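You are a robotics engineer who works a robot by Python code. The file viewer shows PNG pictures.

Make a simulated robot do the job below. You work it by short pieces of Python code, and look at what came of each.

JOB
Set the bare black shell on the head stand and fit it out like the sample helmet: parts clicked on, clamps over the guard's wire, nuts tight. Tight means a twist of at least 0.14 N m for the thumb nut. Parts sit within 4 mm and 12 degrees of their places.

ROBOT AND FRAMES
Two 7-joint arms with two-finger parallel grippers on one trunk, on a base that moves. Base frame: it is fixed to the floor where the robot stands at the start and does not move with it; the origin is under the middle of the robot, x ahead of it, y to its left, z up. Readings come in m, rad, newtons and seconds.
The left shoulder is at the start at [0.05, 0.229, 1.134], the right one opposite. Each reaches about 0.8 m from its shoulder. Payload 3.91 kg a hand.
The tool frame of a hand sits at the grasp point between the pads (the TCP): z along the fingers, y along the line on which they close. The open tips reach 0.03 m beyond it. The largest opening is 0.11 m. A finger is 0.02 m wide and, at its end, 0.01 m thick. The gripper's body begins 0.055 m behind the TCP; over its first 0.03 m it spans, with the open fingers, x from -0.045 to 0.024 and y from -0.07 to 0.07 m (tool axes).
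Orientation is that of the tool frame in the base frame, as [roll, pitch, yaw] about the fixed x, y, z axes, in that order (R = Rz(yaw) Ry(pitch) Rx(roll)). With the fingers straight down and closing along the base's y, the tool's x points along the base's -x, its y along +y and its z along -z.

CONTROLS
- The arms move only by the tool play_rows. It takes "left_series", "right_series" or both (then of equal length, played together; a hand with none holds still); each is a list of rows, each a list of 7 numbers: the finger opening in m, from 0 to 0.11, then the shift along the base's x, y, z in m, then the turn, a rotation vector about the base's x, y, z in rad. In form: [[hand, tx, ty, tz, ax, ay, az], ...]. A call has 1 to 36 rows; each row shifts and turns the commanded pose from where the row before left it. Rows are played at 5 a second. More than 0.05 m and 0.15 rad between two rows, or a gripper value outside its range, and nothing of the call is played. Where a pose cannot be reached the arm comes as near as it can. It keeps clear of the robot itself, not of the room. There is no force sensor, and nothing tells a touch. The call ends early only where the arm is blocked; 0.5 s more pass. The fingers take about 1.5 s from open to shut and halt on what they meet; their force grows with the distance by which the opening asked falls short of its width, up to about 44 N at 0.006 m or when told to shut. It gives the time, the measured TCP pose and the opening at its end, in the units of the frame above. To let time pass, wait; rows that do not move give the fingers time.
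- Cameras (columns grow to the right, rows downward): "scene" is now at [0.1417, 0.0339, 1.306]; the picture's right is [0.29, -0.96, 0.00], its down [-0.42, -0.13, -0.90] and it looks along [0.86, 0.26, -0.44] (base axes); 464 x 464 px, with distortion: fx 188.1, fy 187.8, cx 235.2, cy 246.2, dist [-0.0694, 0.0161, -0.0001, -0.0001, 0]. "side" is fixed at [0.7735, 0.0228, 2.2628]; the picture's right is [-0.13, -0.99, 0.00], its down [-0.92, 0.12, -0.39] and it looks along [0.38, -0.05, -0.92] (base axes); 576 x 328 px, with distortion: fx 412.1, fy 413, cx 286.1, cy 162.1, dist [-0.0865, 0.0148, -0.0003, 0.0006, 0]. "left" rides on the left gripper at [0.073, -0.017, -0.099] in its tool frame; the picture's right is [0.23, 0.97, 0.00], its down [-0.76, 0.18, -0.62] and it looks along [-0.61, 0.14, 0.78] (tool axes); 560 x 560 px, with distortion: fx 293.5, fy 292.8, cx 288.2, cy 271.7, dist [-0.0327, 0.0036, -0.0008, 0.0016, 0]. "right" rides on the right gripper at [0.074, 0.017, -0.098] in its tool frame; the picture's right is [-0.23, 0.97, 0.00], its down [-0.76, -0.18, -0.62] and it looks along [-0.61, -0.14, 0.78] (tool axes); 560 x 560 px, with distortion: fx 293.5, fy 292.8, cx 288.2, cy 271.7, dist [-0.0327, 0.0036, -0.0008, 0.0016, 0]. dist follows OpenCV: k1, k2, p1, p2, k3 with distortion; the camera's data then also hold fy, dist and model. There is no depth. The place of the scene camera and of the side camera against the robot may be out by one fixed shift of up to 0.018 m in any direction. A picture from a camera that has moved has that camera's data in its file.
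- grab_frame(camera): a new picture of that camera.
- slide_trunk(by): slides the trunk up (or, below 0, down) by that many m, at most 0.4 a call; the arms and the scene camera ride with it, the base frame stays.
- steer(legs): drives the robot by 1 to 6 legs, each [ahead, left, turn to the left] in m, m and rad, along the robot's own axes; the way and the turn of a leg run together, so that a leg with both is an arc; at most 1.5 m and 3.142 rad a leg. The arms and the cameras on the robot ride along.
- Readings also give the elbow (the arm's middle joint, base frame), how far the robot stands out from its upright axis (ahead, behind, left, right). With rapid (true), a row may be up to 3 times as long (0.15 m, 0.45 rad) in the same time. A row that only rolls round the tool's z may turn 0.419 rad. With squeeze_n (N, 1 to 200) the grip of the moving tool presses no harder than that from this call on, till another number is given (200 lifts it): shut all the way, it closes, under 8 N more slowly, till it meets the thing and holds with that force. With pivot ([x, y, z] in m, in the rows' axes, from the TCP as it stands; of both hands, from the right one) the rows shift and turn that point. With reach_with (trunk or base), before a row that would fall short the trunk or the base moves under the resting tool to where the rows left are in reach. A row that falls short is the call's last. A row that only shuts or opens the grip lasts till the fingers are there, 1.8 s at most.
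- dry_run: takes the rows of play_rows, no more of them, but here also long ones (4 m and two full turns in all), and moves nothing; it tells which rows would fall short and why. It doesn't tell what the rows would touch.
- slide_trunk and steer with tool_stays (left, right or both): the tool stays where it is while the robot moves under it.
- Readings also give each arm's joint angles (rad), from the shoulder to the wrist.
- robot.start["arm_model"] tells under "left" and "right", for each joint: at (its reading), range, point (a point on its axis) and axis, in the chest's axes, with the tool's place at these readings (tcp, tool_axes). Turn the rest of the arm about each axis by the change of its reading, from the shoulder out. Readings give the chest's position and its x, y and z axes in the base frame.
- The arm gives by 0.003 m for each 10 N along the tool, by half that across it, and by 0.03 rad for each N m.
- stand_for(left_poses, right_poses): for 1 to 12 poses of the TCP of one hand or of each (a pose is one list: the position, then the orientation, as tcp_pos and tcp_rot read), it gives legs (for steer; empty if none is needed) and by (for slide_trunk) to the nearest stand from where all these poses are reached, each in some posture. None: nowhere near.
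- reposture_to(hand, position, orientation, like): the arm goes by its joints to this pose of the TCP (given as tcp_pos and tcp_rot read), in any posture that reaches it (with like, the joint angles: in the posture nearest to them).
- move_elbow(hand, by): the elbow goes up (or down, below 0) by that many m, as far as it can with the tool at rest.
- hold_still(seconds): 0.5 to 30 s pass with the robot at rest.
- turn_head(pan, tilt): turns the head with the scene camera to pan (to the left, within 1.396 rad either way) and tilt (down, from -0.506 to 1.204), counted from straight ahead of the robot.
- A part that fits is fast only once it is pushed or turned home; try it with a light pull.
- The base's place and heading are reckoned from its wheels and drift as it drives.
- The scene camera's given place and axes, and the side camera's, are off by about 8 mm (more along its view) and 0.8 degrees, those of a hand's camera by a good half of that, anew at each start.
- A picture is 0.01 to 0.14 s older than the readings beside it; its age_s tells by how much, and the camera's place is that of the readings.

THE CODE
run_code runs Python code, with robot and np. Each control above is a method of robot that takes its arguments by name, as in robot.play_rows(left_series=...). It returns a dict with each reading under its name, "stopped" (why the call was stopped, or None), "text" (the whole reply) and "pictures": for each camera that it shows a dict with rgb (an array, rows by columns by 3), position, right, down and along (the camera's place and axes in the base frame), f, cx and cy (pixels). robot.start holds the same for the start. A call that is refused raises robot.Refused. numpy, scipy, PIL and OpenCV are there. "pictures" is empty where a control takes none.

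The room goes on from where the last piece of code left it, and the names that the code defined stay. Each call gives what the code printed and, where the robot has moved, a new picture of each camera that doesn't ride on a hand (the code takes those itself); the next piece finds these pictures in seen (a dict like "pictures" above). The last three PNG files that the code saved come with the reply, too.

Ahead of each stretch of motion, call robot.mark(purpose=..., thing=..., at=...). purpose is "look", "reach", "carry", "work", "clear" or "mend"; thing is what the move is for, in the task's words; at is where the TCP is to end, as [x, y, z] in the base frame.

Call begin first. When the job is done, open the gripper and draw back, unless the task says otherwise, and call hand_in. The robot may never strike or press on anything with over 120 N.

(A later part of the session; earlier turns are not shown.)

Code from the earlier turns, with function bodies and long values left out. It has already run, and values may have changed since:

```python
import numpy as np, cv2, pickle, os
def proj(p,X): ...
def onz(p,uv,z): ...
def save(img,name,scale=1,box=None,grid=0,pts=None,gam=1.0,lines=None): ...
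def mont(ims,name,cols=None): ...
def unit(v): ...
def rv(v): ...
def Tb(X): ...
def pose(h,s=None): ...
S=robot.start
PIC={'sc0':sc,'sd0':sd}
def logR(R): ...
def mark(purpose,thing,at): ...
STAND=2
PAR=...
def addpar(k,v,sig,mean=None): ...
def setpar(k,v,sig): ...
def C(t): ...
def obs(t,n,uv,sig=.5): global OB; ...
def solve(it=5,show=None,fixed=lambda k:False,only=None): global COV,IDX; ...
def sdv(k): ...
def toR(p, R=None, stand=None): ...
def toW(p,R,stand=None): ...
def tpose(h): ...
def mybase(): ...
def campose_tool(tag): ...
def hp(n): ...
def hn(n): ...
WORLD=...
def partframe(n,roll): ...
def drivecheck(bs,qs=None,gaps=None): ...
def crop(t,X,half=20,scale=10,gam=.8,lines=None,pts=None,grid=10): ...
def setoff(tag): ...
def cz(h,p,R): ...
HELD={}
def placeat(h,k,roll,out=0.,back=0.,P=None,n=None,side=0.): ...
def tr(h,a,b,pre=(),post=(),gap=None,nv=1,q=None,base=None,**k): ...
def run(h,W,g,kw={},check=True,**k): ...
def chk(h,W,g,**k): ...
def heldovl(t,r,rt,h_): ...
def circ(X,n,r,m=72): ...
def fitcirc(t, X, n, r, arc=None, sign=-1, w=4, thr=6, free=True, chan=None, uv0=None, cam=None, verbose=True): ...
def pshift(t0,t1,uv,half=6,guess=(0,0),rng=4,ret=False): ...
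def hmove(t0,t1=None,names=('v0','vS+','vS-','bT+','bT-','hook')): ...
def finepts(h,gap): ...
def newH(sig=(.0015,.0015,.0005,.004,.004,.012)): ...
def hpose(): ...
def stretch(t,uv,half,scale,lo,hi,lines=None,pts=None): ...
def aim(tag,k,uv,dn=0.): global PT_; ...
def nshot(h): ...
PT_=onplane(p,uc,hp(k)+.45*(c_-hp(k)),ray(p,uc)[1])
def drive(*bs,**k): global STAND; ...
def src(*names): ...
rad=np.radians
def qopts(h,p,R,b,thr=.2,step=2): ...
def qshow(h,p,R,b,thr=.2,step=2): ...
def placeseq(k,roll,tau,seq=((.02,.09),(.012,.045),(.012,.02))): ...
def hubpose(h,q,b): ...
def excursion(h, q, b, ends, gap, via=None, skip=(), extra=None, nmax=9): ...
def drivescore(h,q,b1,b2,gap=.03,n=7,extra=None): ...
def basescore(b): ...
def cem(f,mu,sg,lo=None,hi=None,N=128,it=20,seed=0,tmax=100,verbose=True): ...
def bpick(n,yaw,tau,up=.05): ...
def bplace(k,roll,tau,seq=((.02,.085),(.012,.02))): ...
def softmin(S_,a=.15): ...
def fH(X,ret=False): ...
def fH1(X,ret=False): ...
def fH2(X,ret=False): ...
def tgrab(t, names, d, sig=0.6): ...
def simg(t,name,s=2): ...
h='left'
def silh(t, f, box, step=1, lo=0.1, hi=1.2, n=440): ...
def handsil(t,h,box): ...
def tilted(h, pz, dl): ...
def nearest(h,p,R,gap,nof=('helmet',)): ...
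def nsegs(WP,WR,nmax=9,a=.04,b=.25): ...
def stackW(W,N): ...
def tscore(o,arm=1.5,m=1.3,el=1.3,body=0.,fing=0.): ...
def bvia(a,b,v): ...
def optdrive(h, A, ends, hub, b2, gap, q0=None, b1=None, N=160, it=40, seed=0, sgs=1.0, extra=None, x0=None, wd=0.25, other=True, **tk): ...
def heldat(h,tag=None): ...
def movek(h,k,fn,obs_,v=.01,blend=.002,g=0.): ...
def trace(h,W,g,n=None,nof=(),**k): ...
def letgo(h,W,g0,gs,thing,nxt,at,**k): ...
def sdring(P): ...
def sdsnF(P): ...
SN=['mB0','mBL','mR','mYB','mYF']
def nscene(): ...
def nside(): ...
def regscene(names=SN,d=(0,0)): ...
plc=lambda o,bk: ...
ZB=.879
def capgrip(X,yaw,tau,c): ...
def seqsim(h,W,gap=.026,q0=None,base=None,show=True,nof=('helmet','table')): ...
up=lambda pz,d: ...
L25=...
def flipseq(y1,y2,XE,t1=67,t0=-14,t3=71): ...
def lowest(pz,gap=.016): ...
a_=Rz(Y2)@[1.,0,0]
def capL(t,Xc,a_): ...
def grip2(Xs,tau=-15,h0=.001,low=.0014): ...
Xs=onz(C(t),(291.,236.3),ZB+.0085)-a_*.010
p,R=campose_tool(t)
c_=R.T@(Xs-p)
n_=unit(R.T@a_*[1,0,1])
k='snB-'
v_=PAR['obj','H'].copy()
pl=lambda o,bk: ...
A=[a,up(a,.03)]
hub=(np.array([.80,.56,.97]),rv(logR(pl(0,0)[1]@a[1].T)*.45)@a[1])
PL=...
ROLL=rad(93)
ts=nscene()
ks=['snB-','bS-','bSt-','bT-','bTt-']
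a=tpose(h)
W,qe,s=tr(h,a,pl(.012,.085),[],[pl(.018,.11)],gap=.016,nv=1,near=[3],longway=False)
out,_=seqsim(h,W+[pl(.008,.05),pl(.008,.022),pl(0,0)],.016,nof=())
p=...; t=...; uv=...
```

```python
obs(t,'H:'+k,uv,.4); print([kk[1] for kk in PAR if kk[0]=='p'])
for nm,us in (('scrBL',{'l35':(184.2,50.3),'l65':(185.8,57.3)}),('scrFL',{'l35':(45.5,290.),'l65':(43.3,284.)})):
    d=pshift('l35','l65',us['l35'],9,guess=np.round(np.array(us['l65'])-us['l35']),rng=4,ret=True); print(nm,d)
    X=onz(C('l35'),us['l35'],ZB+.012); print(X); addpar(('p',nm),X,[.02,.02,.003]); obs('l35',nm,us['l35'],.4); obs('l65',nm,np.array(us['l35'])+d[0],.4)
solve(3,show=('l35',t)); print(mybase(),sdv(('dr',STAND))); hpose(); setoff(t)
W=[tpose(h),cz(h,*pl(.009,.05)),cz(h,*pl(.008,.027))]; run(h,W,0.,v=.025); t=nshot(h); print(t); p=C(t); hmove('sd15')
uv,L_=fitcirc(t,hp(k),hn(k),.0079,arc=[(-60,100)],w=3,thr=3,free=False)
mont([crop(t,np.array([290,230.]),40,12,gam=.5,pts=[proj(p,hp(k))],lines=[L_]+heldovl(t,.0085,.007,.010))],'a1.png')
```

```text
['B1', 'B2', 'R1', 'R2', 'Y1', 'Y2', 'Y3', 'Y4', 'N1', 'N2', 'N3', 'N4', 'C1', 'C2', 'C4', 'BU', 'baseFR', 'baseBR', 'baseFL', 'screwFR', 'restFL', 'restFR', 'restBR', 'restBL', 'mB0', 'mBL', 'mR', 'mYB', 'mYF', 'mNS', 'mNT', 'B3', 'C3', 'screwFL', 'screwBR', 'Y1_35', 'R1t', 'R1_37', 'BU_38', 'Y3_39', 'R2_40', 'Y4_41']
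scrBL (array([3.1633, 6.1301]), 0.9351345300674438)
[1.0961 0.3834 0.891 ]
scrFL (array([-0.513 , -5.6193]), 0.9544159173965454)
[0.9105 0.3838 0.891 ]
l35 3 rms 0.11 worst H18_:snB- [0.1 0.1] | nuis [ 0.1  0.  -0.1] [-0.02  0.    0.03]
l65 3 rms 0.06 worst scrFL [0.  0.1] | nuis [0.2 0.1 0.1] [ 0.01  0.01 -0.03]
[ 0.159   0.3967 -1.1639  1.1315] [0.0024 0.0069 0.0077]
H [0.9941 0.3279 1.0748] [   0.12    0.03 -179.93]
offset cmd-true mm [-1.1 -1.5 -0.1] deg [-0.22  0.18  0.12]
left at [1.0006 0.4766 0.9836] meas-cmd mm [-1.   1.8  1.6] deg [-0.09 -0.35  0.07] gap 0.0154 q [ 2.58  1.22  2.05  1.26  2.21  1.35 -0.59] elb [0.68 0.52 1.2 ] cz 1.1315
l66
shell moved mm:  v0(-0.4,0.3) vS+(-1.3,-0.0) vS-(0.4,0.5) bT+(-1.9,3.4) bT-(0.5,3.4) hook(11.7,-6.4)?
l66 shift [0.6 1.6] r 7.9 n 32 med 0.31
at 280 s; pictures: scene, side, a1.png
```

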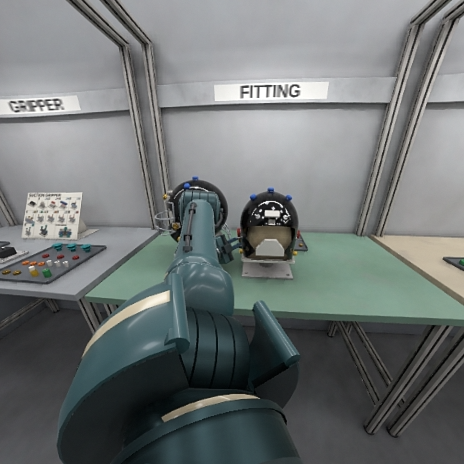

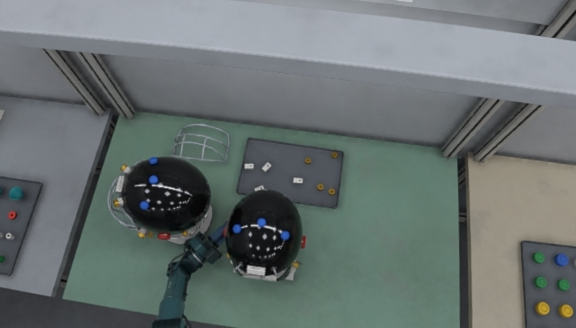

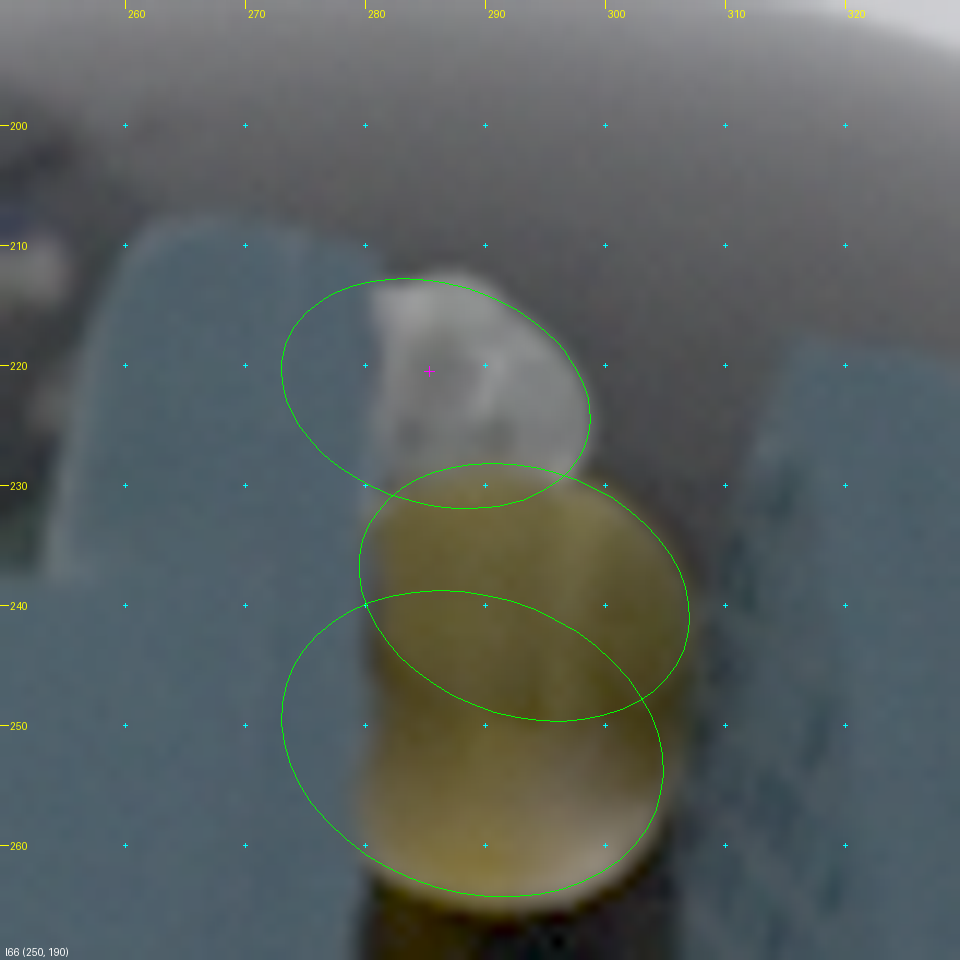

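```python
obs(t,'H:'+k,(285.8,222.6),.4); solve(3,show=(t,'l65')); aim(t,k,(285.8,222.6)); pl=lambda o,bk:placeat(h,k,ROLL,o,bk-.0004,P=PT_)
L25+='''
def trueat(h,tag):
    p,R=campose_tool(tag); return p+R@HELD[h][0],R@HELD[h][1]
def report(h,k,tag):
    c,F=trueat(h,tag); G=partframe(hn(k),ROLL); print(tag,'part vs aim (fwd,side,out) mm',(G.T@(c-PT_)*1e3).round(1),'tilt %.1f'%np.degrees(np.arccos(min(1,F[:,2]@hn(k)))))
def movek(h,k,fn,obs_,v=.01,blend=.002,g=0.):
    W=[tpose(h)]+[cz(h,*fn(*x)) for x in obs_]; run(h,W,g,v=v,blend=blend); t=nshot(h); report(h,k,t); return t
'''
open('lib25.py','w').write(L25); exec(L25)
t=movek(h,k,pl,[(.0075,0)],v=.012); p=C(t); mont([crop(t,np.array([290,240.]),40,12,gam=.5,pts=[proj(p,PT_)],lines=[proj(p,circ(PT_,hn(k),.0079))]+heldovl(t,.0085,.007,.010))],'a1.png')
```

```text
l65 3 rms 0.05 worst scrFL [0.  0.1] | nuis [0.2 0.5 0.1] [-0.01  0.01 -0.03]
l66 1 rms 0.06 worst H:snB- [-0.  -0.1] | nuis [-0.2 -0.5 -0.1] [ 0.03 -0.01 -0.  ]
offset cmd-true mm [ 0.5 -2.7 -1.9] deg [ 0.08  0.32 -0.09]
aim vs model mm [-0.  0.  0.]
left at [1.0266 0.4632 0.979 ] meas-cmd mm [-0.4  1.1 -0.1] deg [0.14 0.15 0.05] gap 0.0154 q [ 2.55  1.27  2.17  1.13  2.14  1.23 -0.56] elb [0.68 0.53 1.19] cz 1.1315
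l67 part vs aim (fwd,side,out) mm [0.9 1.2 6.9] tilt 0.2
at 281 s; pictures: scene, side, a1.png
```

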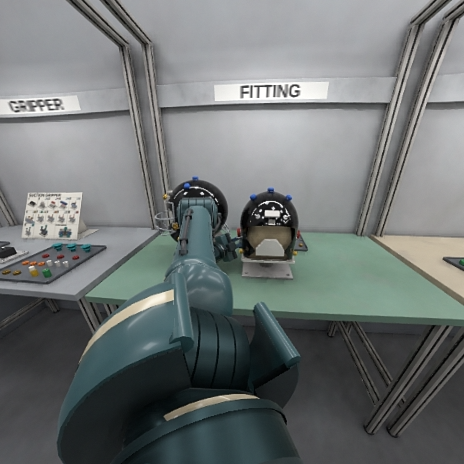

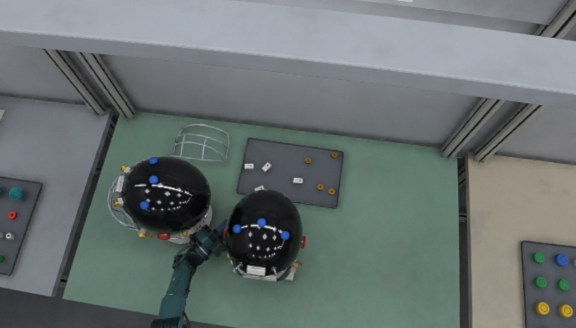

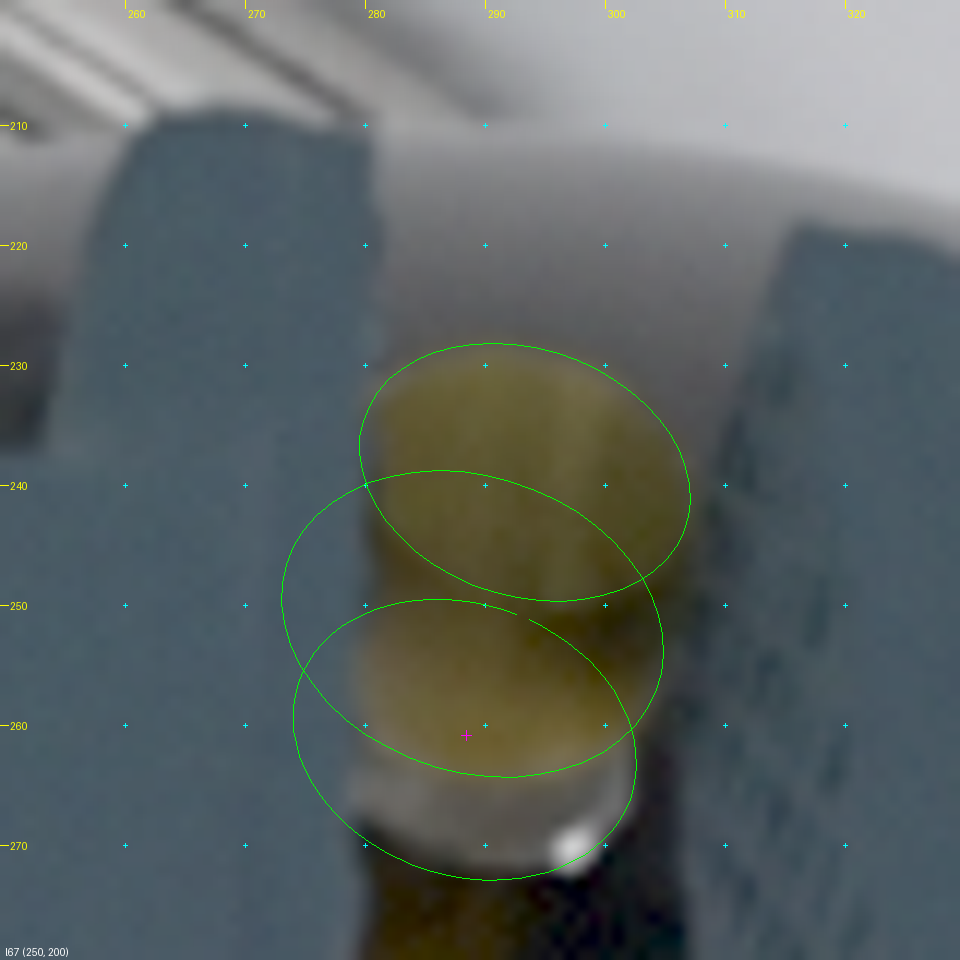

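```python
G=partframe(hn(k),ROLL); PT_=PT_+G[:,0]*.0006; setoff(t); mark('work','yellow cap',toR(pl(0,0)[0]))
t1=movek(h,k,pl,[(.0045,0),(-.015,0)],v=.009); hmove('sd15'); sdp=nside(); print(nearest(h,*campose_tool(t1),.016))
mont([crop(t1,np.array([290,240.]),60,8,gam=.6,lines=heldovl(t1,.0085,.007,.010)),save(C(t1),None,1.7,gam=.7)],'a1.png')
```

```text
offset cmd-true mm [ 0.6 -1.6 -1.2] deg [-0.06 -0.1  -0.13]
left at [1.0215 0.4552 0.9847] meas-cmd mm [ 2.  10.9 -4.5] deg [0.18 0.45 1.15] gap 0.0154 q [ 2.57  1.22  2.16  1.21  2.19  1.23 -0.61] elb [0.68 0.52 1.2 ] cz 1.1313
l68 part vs aim (fwd,side,out) mm [-0.6  1.3 -3.5] tilt 1.1
shell moved mm:  v0(-2.1,-1.7) vS+(-1.7,-1.7) vS-(-0.8,-1.5) bT+(-2.2,-0.3) bT-(-0.1,-0.5) hook(11.9,-7.8)?
{'table': (28.8, [81, -17, -108]), 'sample': (18.6, [81, -17, -108]), 'helmet': (4.4, [-45, -22, -77])}
at 282 s; pictures: scene, side, a1.png
```

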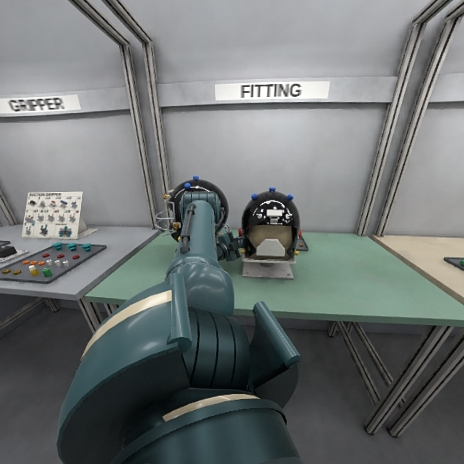

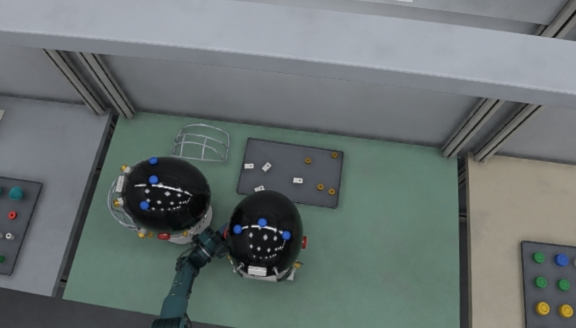

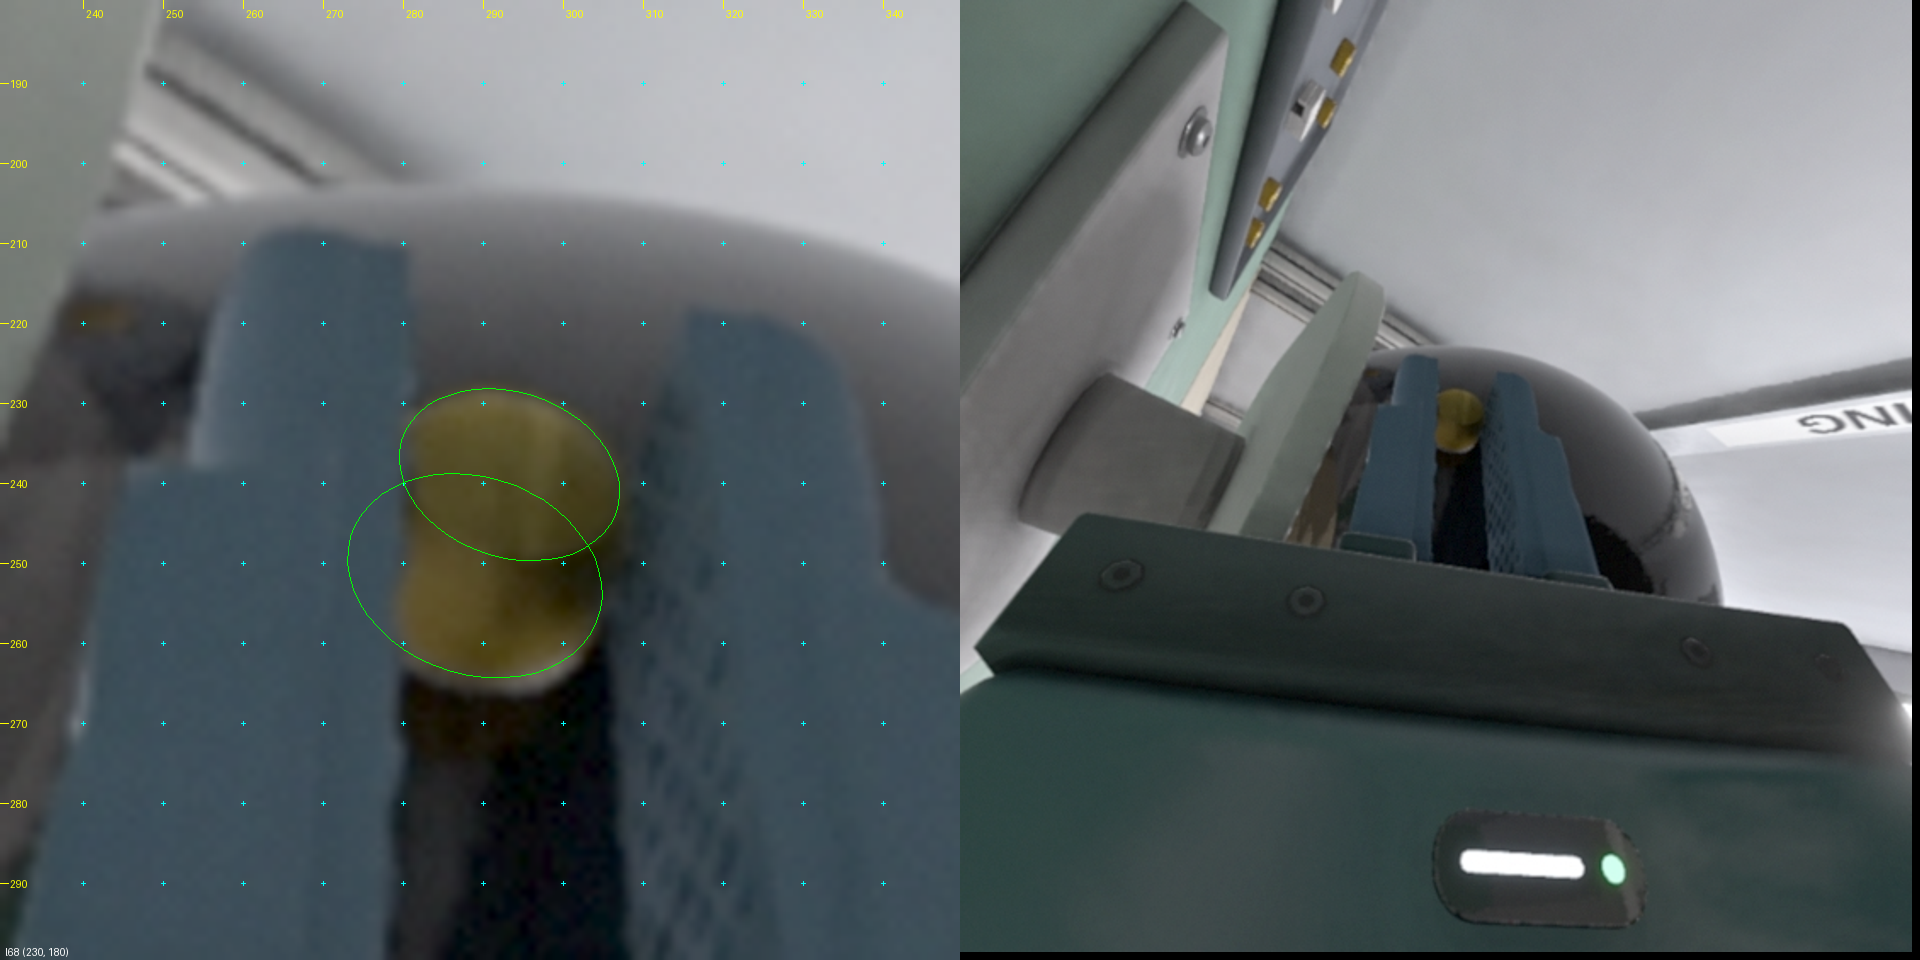

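```python
t2=movek(h,k,pl,[(.0075,0)],v=.008); hmove('sd15'); print(nearest(h,*campose_tool(t2),.016))
mont([crop(tt,np.array([290,240.]),60,8,gam=.6,lines=heldovl(tt,.0085,.007,.010)) for tt in(t1,t2)],'a1.png')
```

```text
left at [1.0266 0.4649 0.9799] meas-cmd mm [-1.1  1.9  0.1] deg [ 0.01 -0.29 -0.09] gap 0.0154 q [ 2.55  1.28  2.18  1.12  2.13  1.24 -0.56] elb [0.68 0.53 1.19] cz 1.1315
l69 part vs aim (fwd,side,out) mm [-0.4  0.3  8.3] tilt 0.3
shell moved mm:  v0(-0.4,0.1) vS+(-0.7,-0.1) vS-(-0.4,0.0) bT+(-0.6,0.8) bT-(0.0,0.7) hook(12.0,-9.1)?
{'table': (23.3, [81, -17, -108]), 'sample': (9.3, [24, 61, -78]), 'helmet': (15.1, [-45, -22, -57])}
at 283 s; pictures: scene, side, a1.png
```

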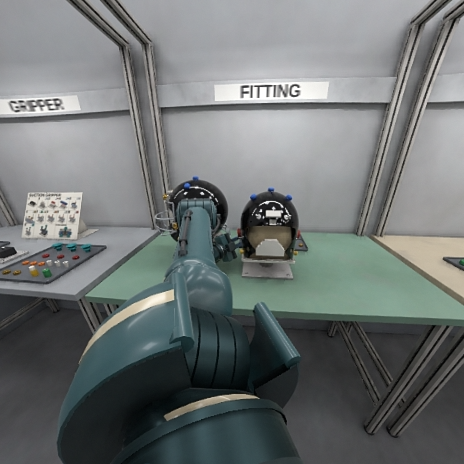

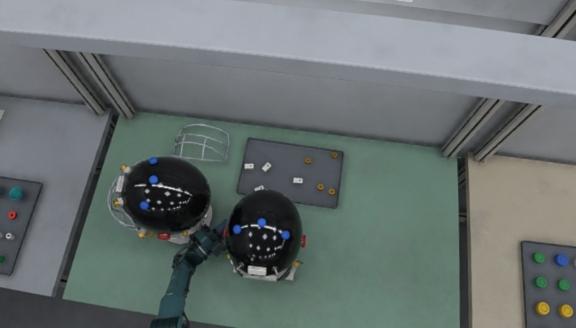

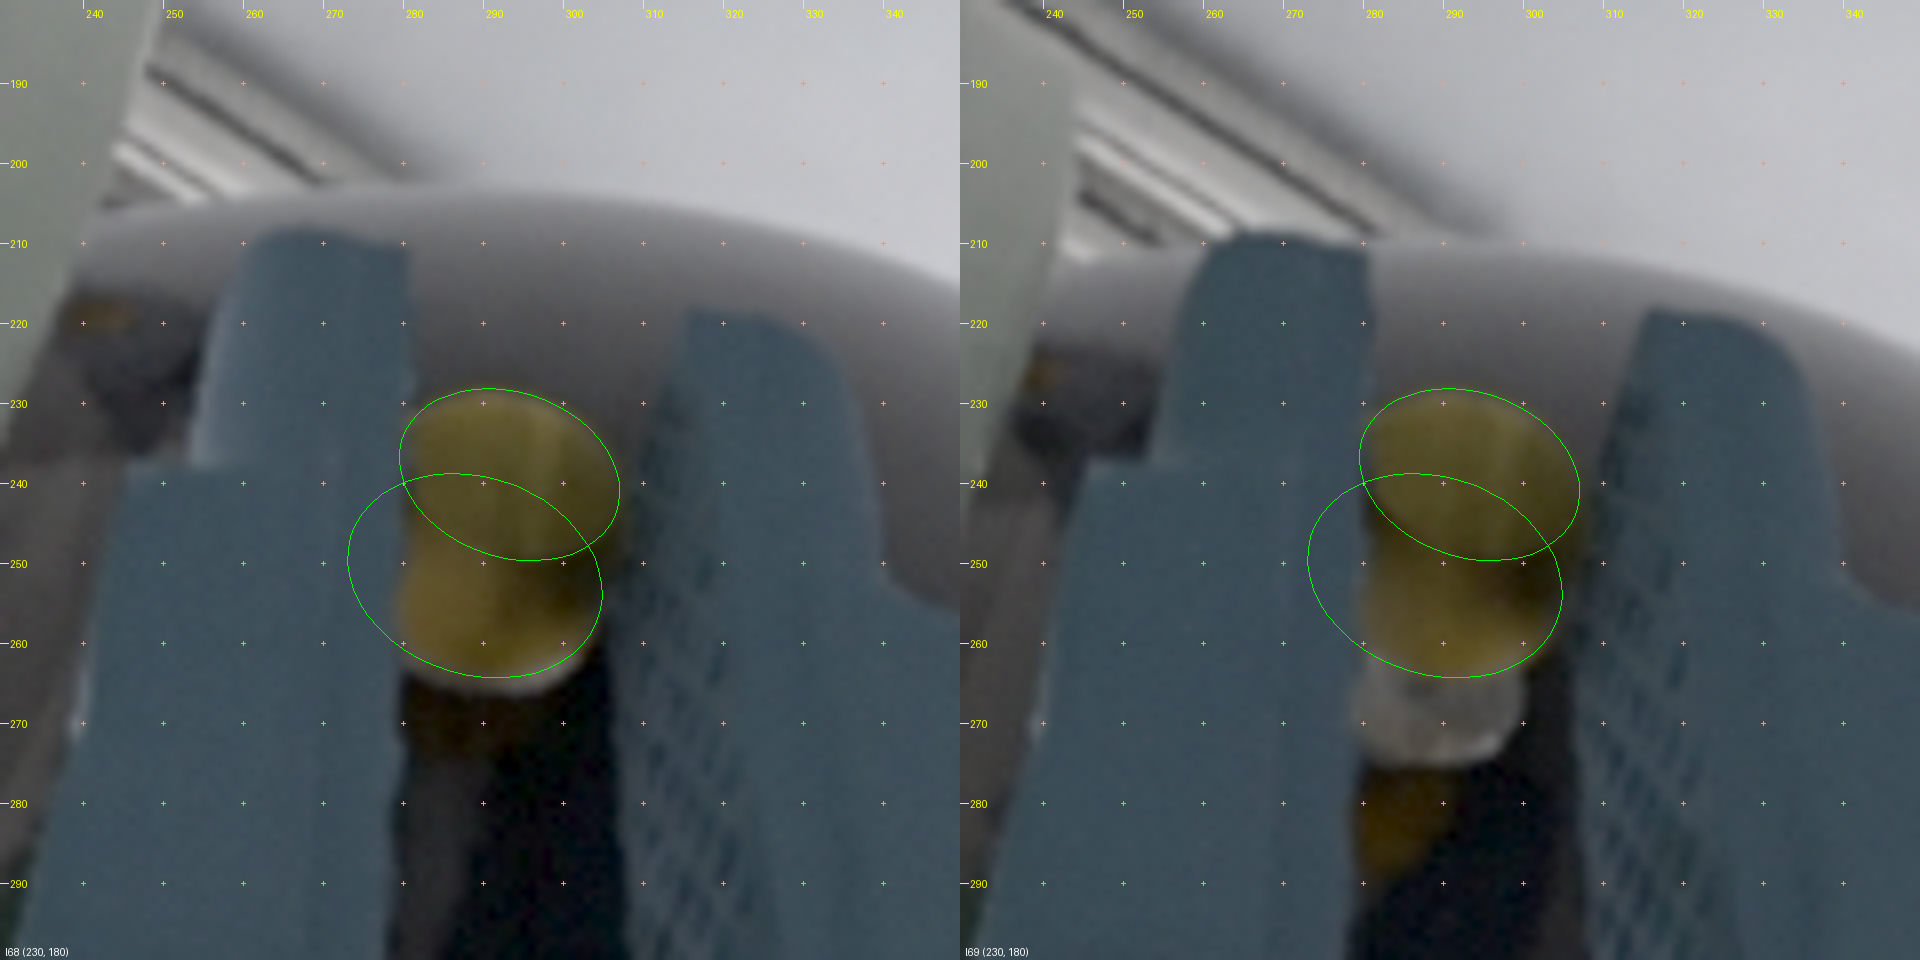

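```python
print({n:PAR['p',n].round(4) for n in('restFL','restFR','restBR','restBL')})
F_=finepts(h,.016)
for tt in ('l37','l68'):
    p,R=campose_tool(tt); P_=p+F_[:,:3]@R.T; d=WORLD['helmet'](P_)-F_[:,3]
    print(tt)
    for nm,m in (('lower finger',(F_[:,2]>-.03)&(F_[:,1]<0)),('upper finger',(F_[:,2]>-.03)&(F_[:,1]>0)),('carrier',(F_[:,2]<=-.03)&(F_[:,2]>-.054)),('body',F_[:,2]<=-.054)):
        j=np.where(m)[0][d[m].argmin()]; print('  ',nm,round(d[j]*1e3,1),(F_[j,:3]*1e3).round(),P_[j].round(4))
ims=[]
for tt,uv,hf,s_ in (('l43',(160,210),110,4.3),('l65',(215,215),110,4.3)):
    box=np.array([uv[0]-hf,uv[1]-hf,uv[0]+hf,uv[1]+hf]); p=C(tt); ims.append(crop(tt,np.array(uv,float),hf,s_,gam=.7,grid=20,lines=silh(tt,WORLD['helmet'],box,lo=.05),pts=[proj(p,PAR['p',n]) for n in('restFL','restBL')]))
mont(ims,'a1.png')
```

```text
{'restFL': array([0.8723, 0.3453, 1.0548]), 'restFR': array([0.8721, 0.3055, 1.055 ]), 'restBR': array([0.8857, 0.3063, 1.0543]), 'restBL': array([0.8855, 0.347 , 1.0538])}
l37
   lower finger -3.5 [-10. -20.  30.] [1.0417 0.406  0.9702]
   upper finger -2.0 [-8.  8. 25.] [1.0448 0.4212 0.9935]
   carrier 20.3 [-10.  23. -41.] [0.9948 0.4656 1.0022]
   body 6.5 [-45. -22. -77.] [0.9369 0.4469 0.9736]
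l68
   lower finger -6.1 [-10. -20.  30.] [1.0386 0.404  0.973 ]
   upper finger -2.3 [-10.   8.  30.] [1.0447 0.414  0.9979]
   carrier 16.1 [-10.  23. -41.] [0.9922 0.463  1.0069]
   body 4.4 [-45. -22. -77.] [0.9338 0.4446 0.9792]
at 283 s; pictures: a1.png
```

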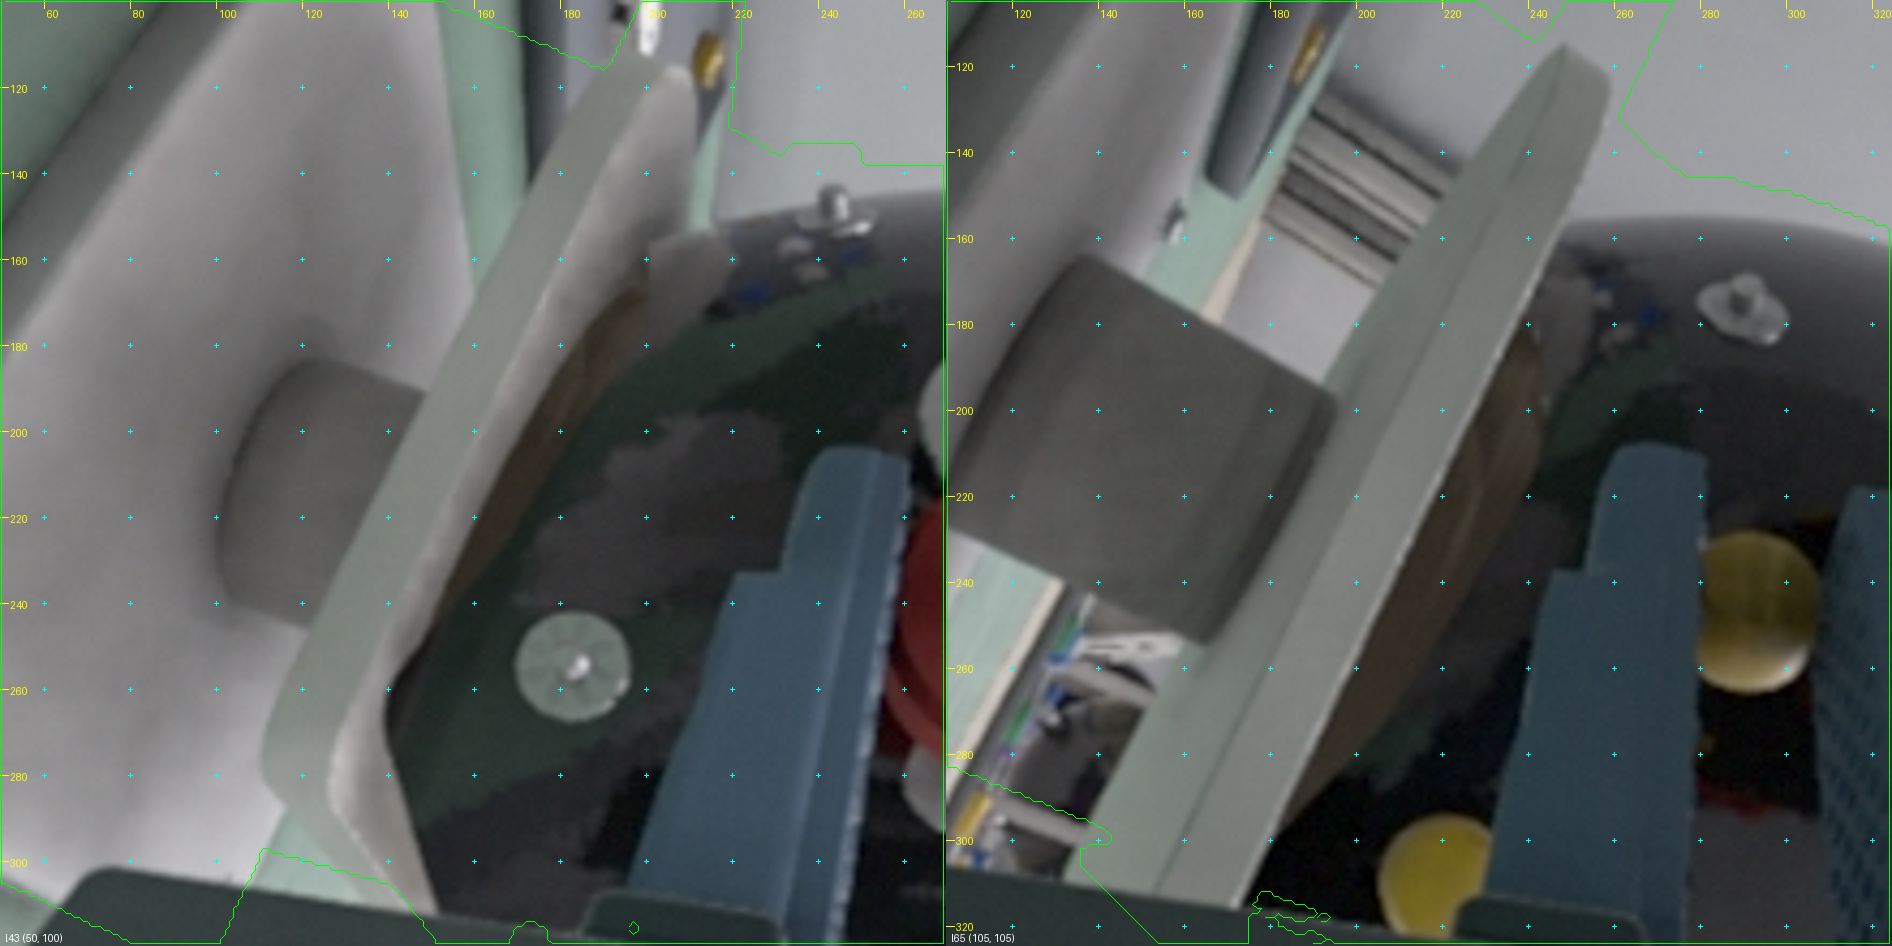

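```python
u7,L7=fitcirc('l67',PT_,hn(k),.0079,arc=[(200,290),(330,360)],w=3,thr=2,free=False); u9,L9=fitcirc('l69',PT_,hn(k),.0079,arc=[(200,290),(330,360)],w=4,thr=2,free=False,uv0=(286.3,263.6))
b7=u7-proj(C('l67'),PT_); print(u7,u9,b7); old=PT_.copy(); h_old=hp(k)
v_=PAR['obj','H'].copy(); newH(); v_[:2]+=[0,-.0001]; v_[5]+=rad(1.35); setpar(('obj','H'),v_,(.001,.001,.0005,.004,.004,.006)); print('model shift of stud',(partframe(hn(k),ROLL).T@(hp(k)-h_old)*1e3).round(1))
aim('l69',k,u9-b7*.5); print('new aim vs old',(partframe(hn(k),ROLL).T@(PT_-old)*1e3).round(1)); report(h,k,'l69')
mont([stretch(tt,np.array([290,255.]),26,12,10,130,lines=[L_]) for tt,L_ in(('l67',L7),('l68',L7),('l69',L9))],'a1.png')
```

```text
l67 shift [ 0.5 -0.6] r 7.9 n 22 med 0.41
l69 shift [-0.2  3.3] r 7.9 n 19 med 0.20
[288.9425 259.4073] [286.1208 263.3515] [ 0.4791 -0.5898]
model shift of stud [-2.3  0.1  0.1]
offset cmd-true mm [ 1.  -2.6 -0.5] deg [0.1  0.22 0.08]
aim vs model mm [ 0.3 -0.1 -0. ]
new aim vs old [-2.6  0.1  0.1]
l69 part vs aim (fwd,side,out) mm [2.3 0.2 8.2] tilt 1.6
at 283 s; pictures: a1.png
```

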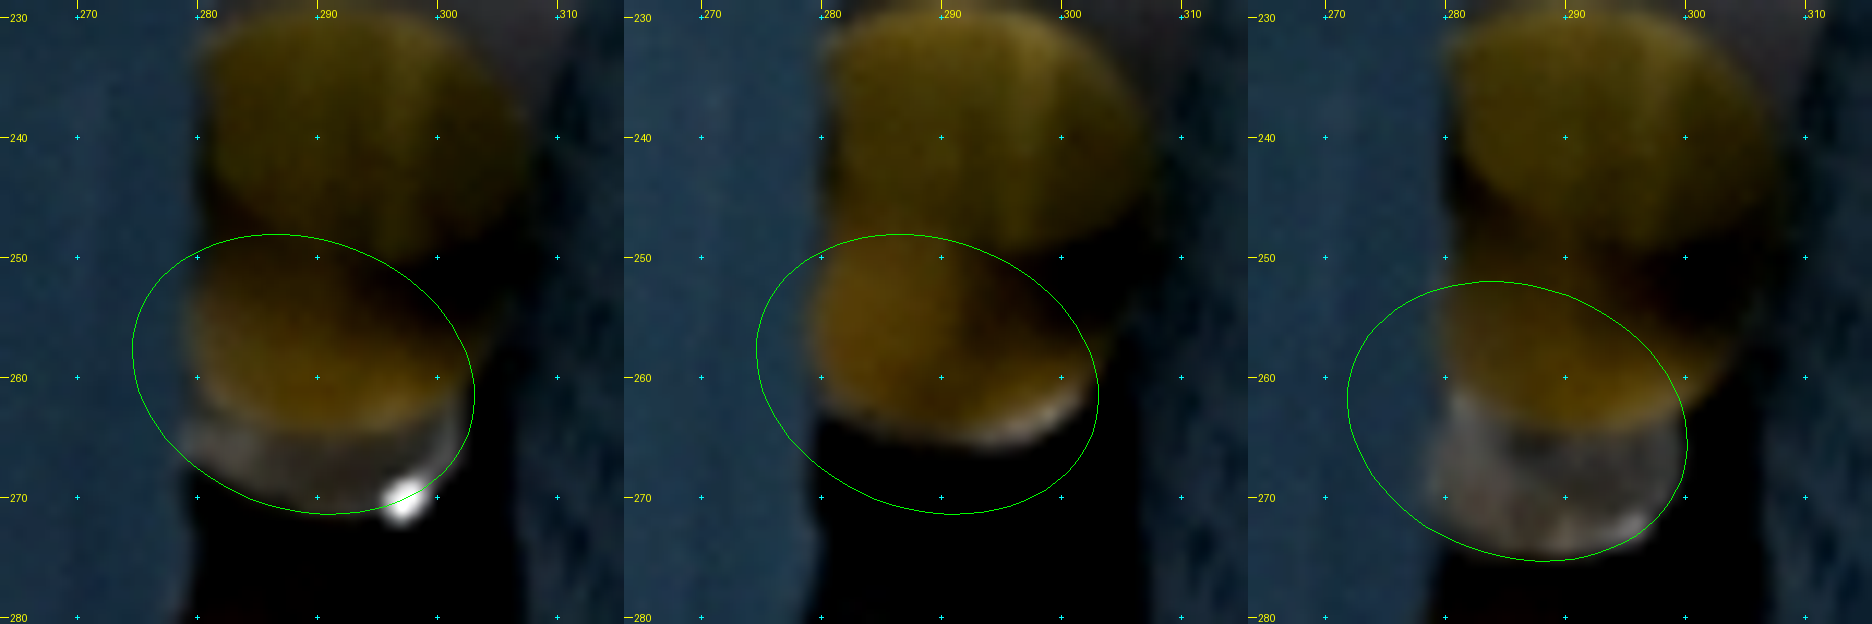

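```python
for tt in ['r%d'%i for i in range(19,35)]:
    S_=PIC[tt]['S']; p,R=pose('right',S_); c=PIC[tt].get('cmd',{}).get('right'); e=None if c is None else (Tb(p-c[0])*1e3).round(1)
    P_,R_=toW(p,R,PIC[tt]['stand']); print(tt,P_.round(3),'gap',S_['right_finger_gap'],'defl',e,'z',R_[:,2].round(2))
mont([stretch(tt,np.array([286,250.]),30,7,10,150) for tt in('r21','r22','r23','r24')],'a1.png')
```

```text
r19 [1.062 0.187 0.999] gap 0.0157 defl [1.2 0.7 0.1] z [-0.22  0.92 -0.33]
r20 [1.055 0.208 0.99 ] gap 0.0157 defl [ 1.5 -1.3 -1.6] z [-0.23  0.92 -0.33]
r21 [1.055 0.209 0.99 ] gap 0.0157 defl [ 3.9 -4.5 -3.6] z [-0.22  0.92 -0.33]
r22 [1.055 0.206 0.99 ] gap 0.0157 defl [-1.   1.8  0.4] z [-0.22  0.92 -0.32]
r23 [1.351 0.22  0.939] gap 0.0247 defl [0.1 1.4 0.4] z [ 0.69  0.39 -0.61]
r24 [1.351 0.217 0.921] gap 0.0 defl [ 0.1 -0.2  7.4] z [ 0.69  0.4  -0.6 ]
r25 [1.346 0.227 0.934] gap 0.0251 defl [-0.7  0.3 -0. ] z [ 0.77  0.02 -0.63]
r26 [1.349 0.222 0.915] gap 0.016 defl [ 0.8 -0.6 -0.1] z [ 0.76  0.01 -0.64]
r27 [0.952 0.171 0.988] gap 0.016 defl [-2.2 -1.2  0.9] z [-0.46  0.86 -0.21]
r28 [0.94  0.195 0.981] gap 0.016 defl [-3.1 -7.5 -0.2] z [-0.46  0.86 -0.21]
r29 [0.94  0.193 0.982] gap 0.0159 defl [0.8 1.5 2.1] z [-0.45  0.87 -0.2 ]
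r30 [1.201 0.309 0.942] gap 0.044 defl [ 0.  -1.3 -1.2] z [-0.    0.57 -0.82]
r31 [1.2   0.311 0.919] gap 0.037 defl [ 0.1 -2.2  0.1] z [ 0.    0.58 -0.82]
r32 [1.005 0.163 1.022] gap 0.037 defl [-1.6 -1.8 -0.5] z [-0.58  0.79  0.22]
r33 [1.008 0.188 1.028] gap 0.037 defl [-0.7 -9.3 -1.6] z [-0.58  0.79  0.18]
r34 [1.007 0.187 1.028] gap 0.037 defl [-1.5  1.4  0.5] z [-0.57  0.8   0.17]
at 283 s; pictures: a1.png
```

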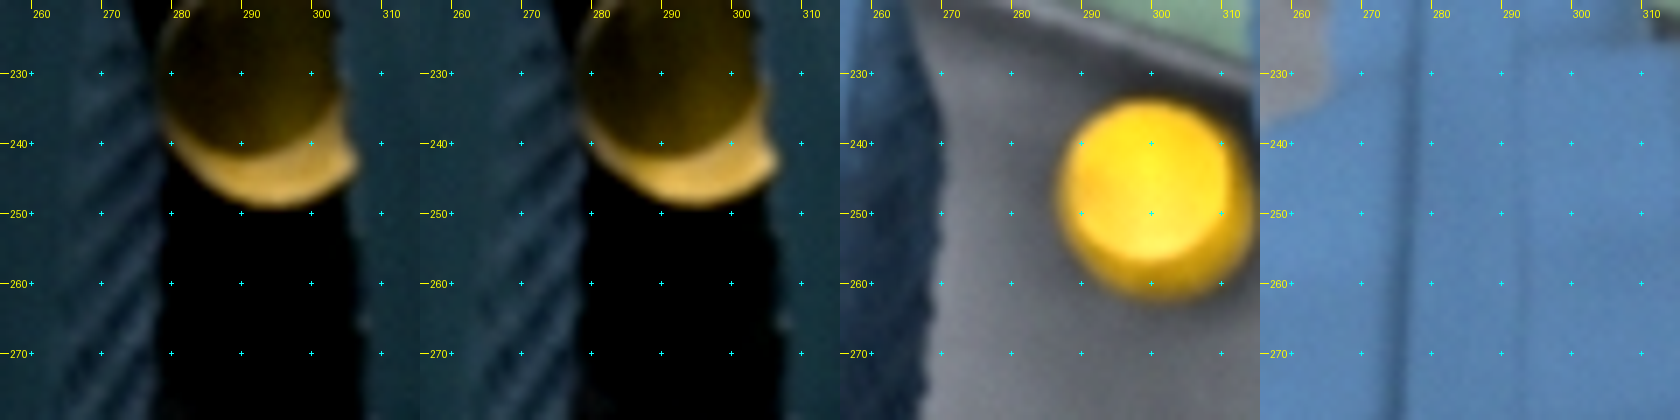

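```python
pl=lambda o,bk:placeat(h,k,ROLL,o,bk-.0002,P=PT_); print(nearest(h,*pl(.0115,0),.016))
mark('work','yellow cap',toR(pl(0,0)[0])); t=movek(h,k,pl,[(.0115,0),(.0065,0)],v=.008); p=C(t)
mont([stretch(t,np.array([290,255.]),26,14,10,130,lines=[proj(p,circ(PT_,hn(k),.0079))]+heldovl(t,.0085,.007,.010))],'a1.png')
```

```text
{'table': (22.9, [81, -17, -108]), 'sample': (9.5, [24, 61, -55]), 'helmet': (14.4, [-45, -22, -57])}
left at [1.0249 0.4644 0.9844] meas-cmd mm [0.4 2.3 3.5] deg [ 0.17  0.14 -0.18] gap 0.0154 q [ 2.56  1.25  2.15  1.17  2.18  1.24 -0.59] elb [0.68 0.52 1.2 ] cz 1.1315
l70 part vs aim (fwd,side,out) mm [ 1.1 -2.4  6.6] tilt 0.1
at 284 s; pictures: scene, side, a1.png
```

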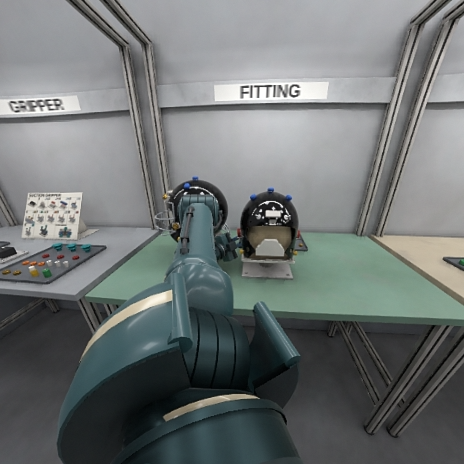

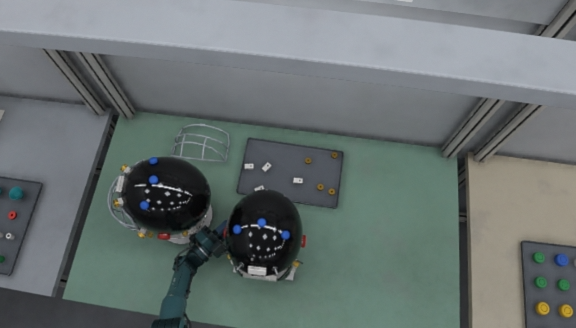

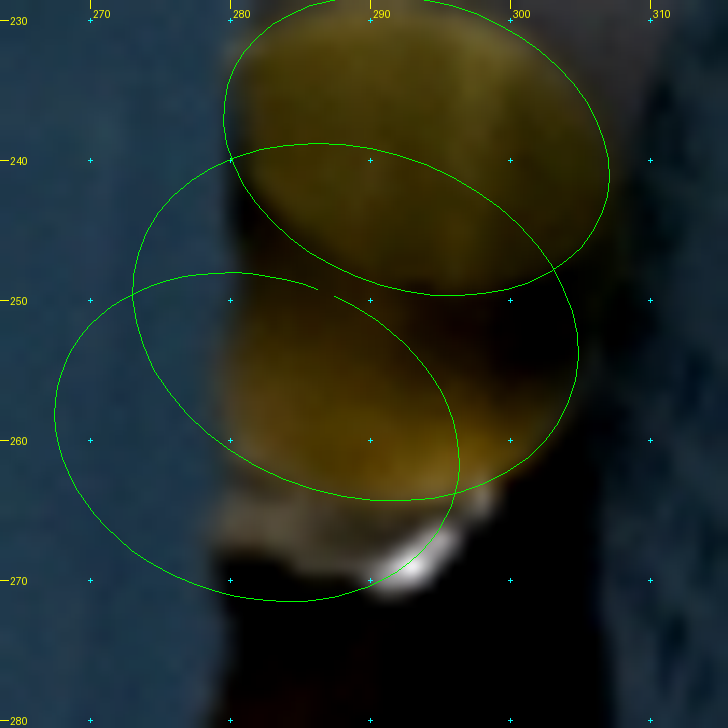

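```python
aim(t,k,(285.3,258.9)); report(h,k,t); t1=movek(h,k,pl,[(.004,0),(-.018,0)],v=.008); hmove('sd15'); ts=nscene()
t2=movek(h,k,pl,[(.0075,0)],v=.009); hmove('sd15')
mont([crop(tt,np.array([290,240.]),50,9.5,gam=.6,lines=heldovl(tt,.0085,.007,.010)) for tt in(t1,t2)],'a1.png')
```

```text
offset cmd-true mm [-0.3 -3.2 -2.8] deg [-0.14 -0.12  0.15]
aim vs model mm [1.3 0.2 1.5]
l70 part vs aim (fwd,side,out) mm [ 0.3 -0.6  6.6] tilt 0.1
left at [1.0178 0.4539 0.9847] meas-cmd mm [ 1.9 12.7 -5.8] deg [0.13 0.7  1.81] gap 0.0155 q [ 2.58  1.19  2.14  1.27  2.25  1.23 -0.65] elb [0.68 0.52 1.21] cz 1.1318
l71 part vs aim (fwd,side,out) mm [-1.1  3.  -4.9] tilt 2.1
shell moved mm:  v0(-2.1,-4.5) vS+(-2.8,-4.9) vS-(-1.5,-4.3) bT+(-3.8,-1.1) bT-(-1.1,-1.0) hook(9.2,12.0)?
left at [1.0233 0.4655 0.9802] meas-cmd mm [-1.3  2.9  0.5] deg [-0.02 -0.04 -0.22] gap 0.0154 q [ 2.56  1.26  2.16  1.17  2.18  1.25 -0.6 ] elb [0.68 0.53 1.19] cz 1.1321
l72 part vs aim (fwd,side,out) mm [-1.   2.2  7.2] tilt 0.2
shell moved mm:  v0(0.9,-2.4) vS+(0.8,-2.4) vS-(2.2,-2.1) bT+(-0.2,0.1) bT-(2.6,-0.2) hook(12.0,-9.1)?
at 286 s; pictures: scene, side, a1.png
```

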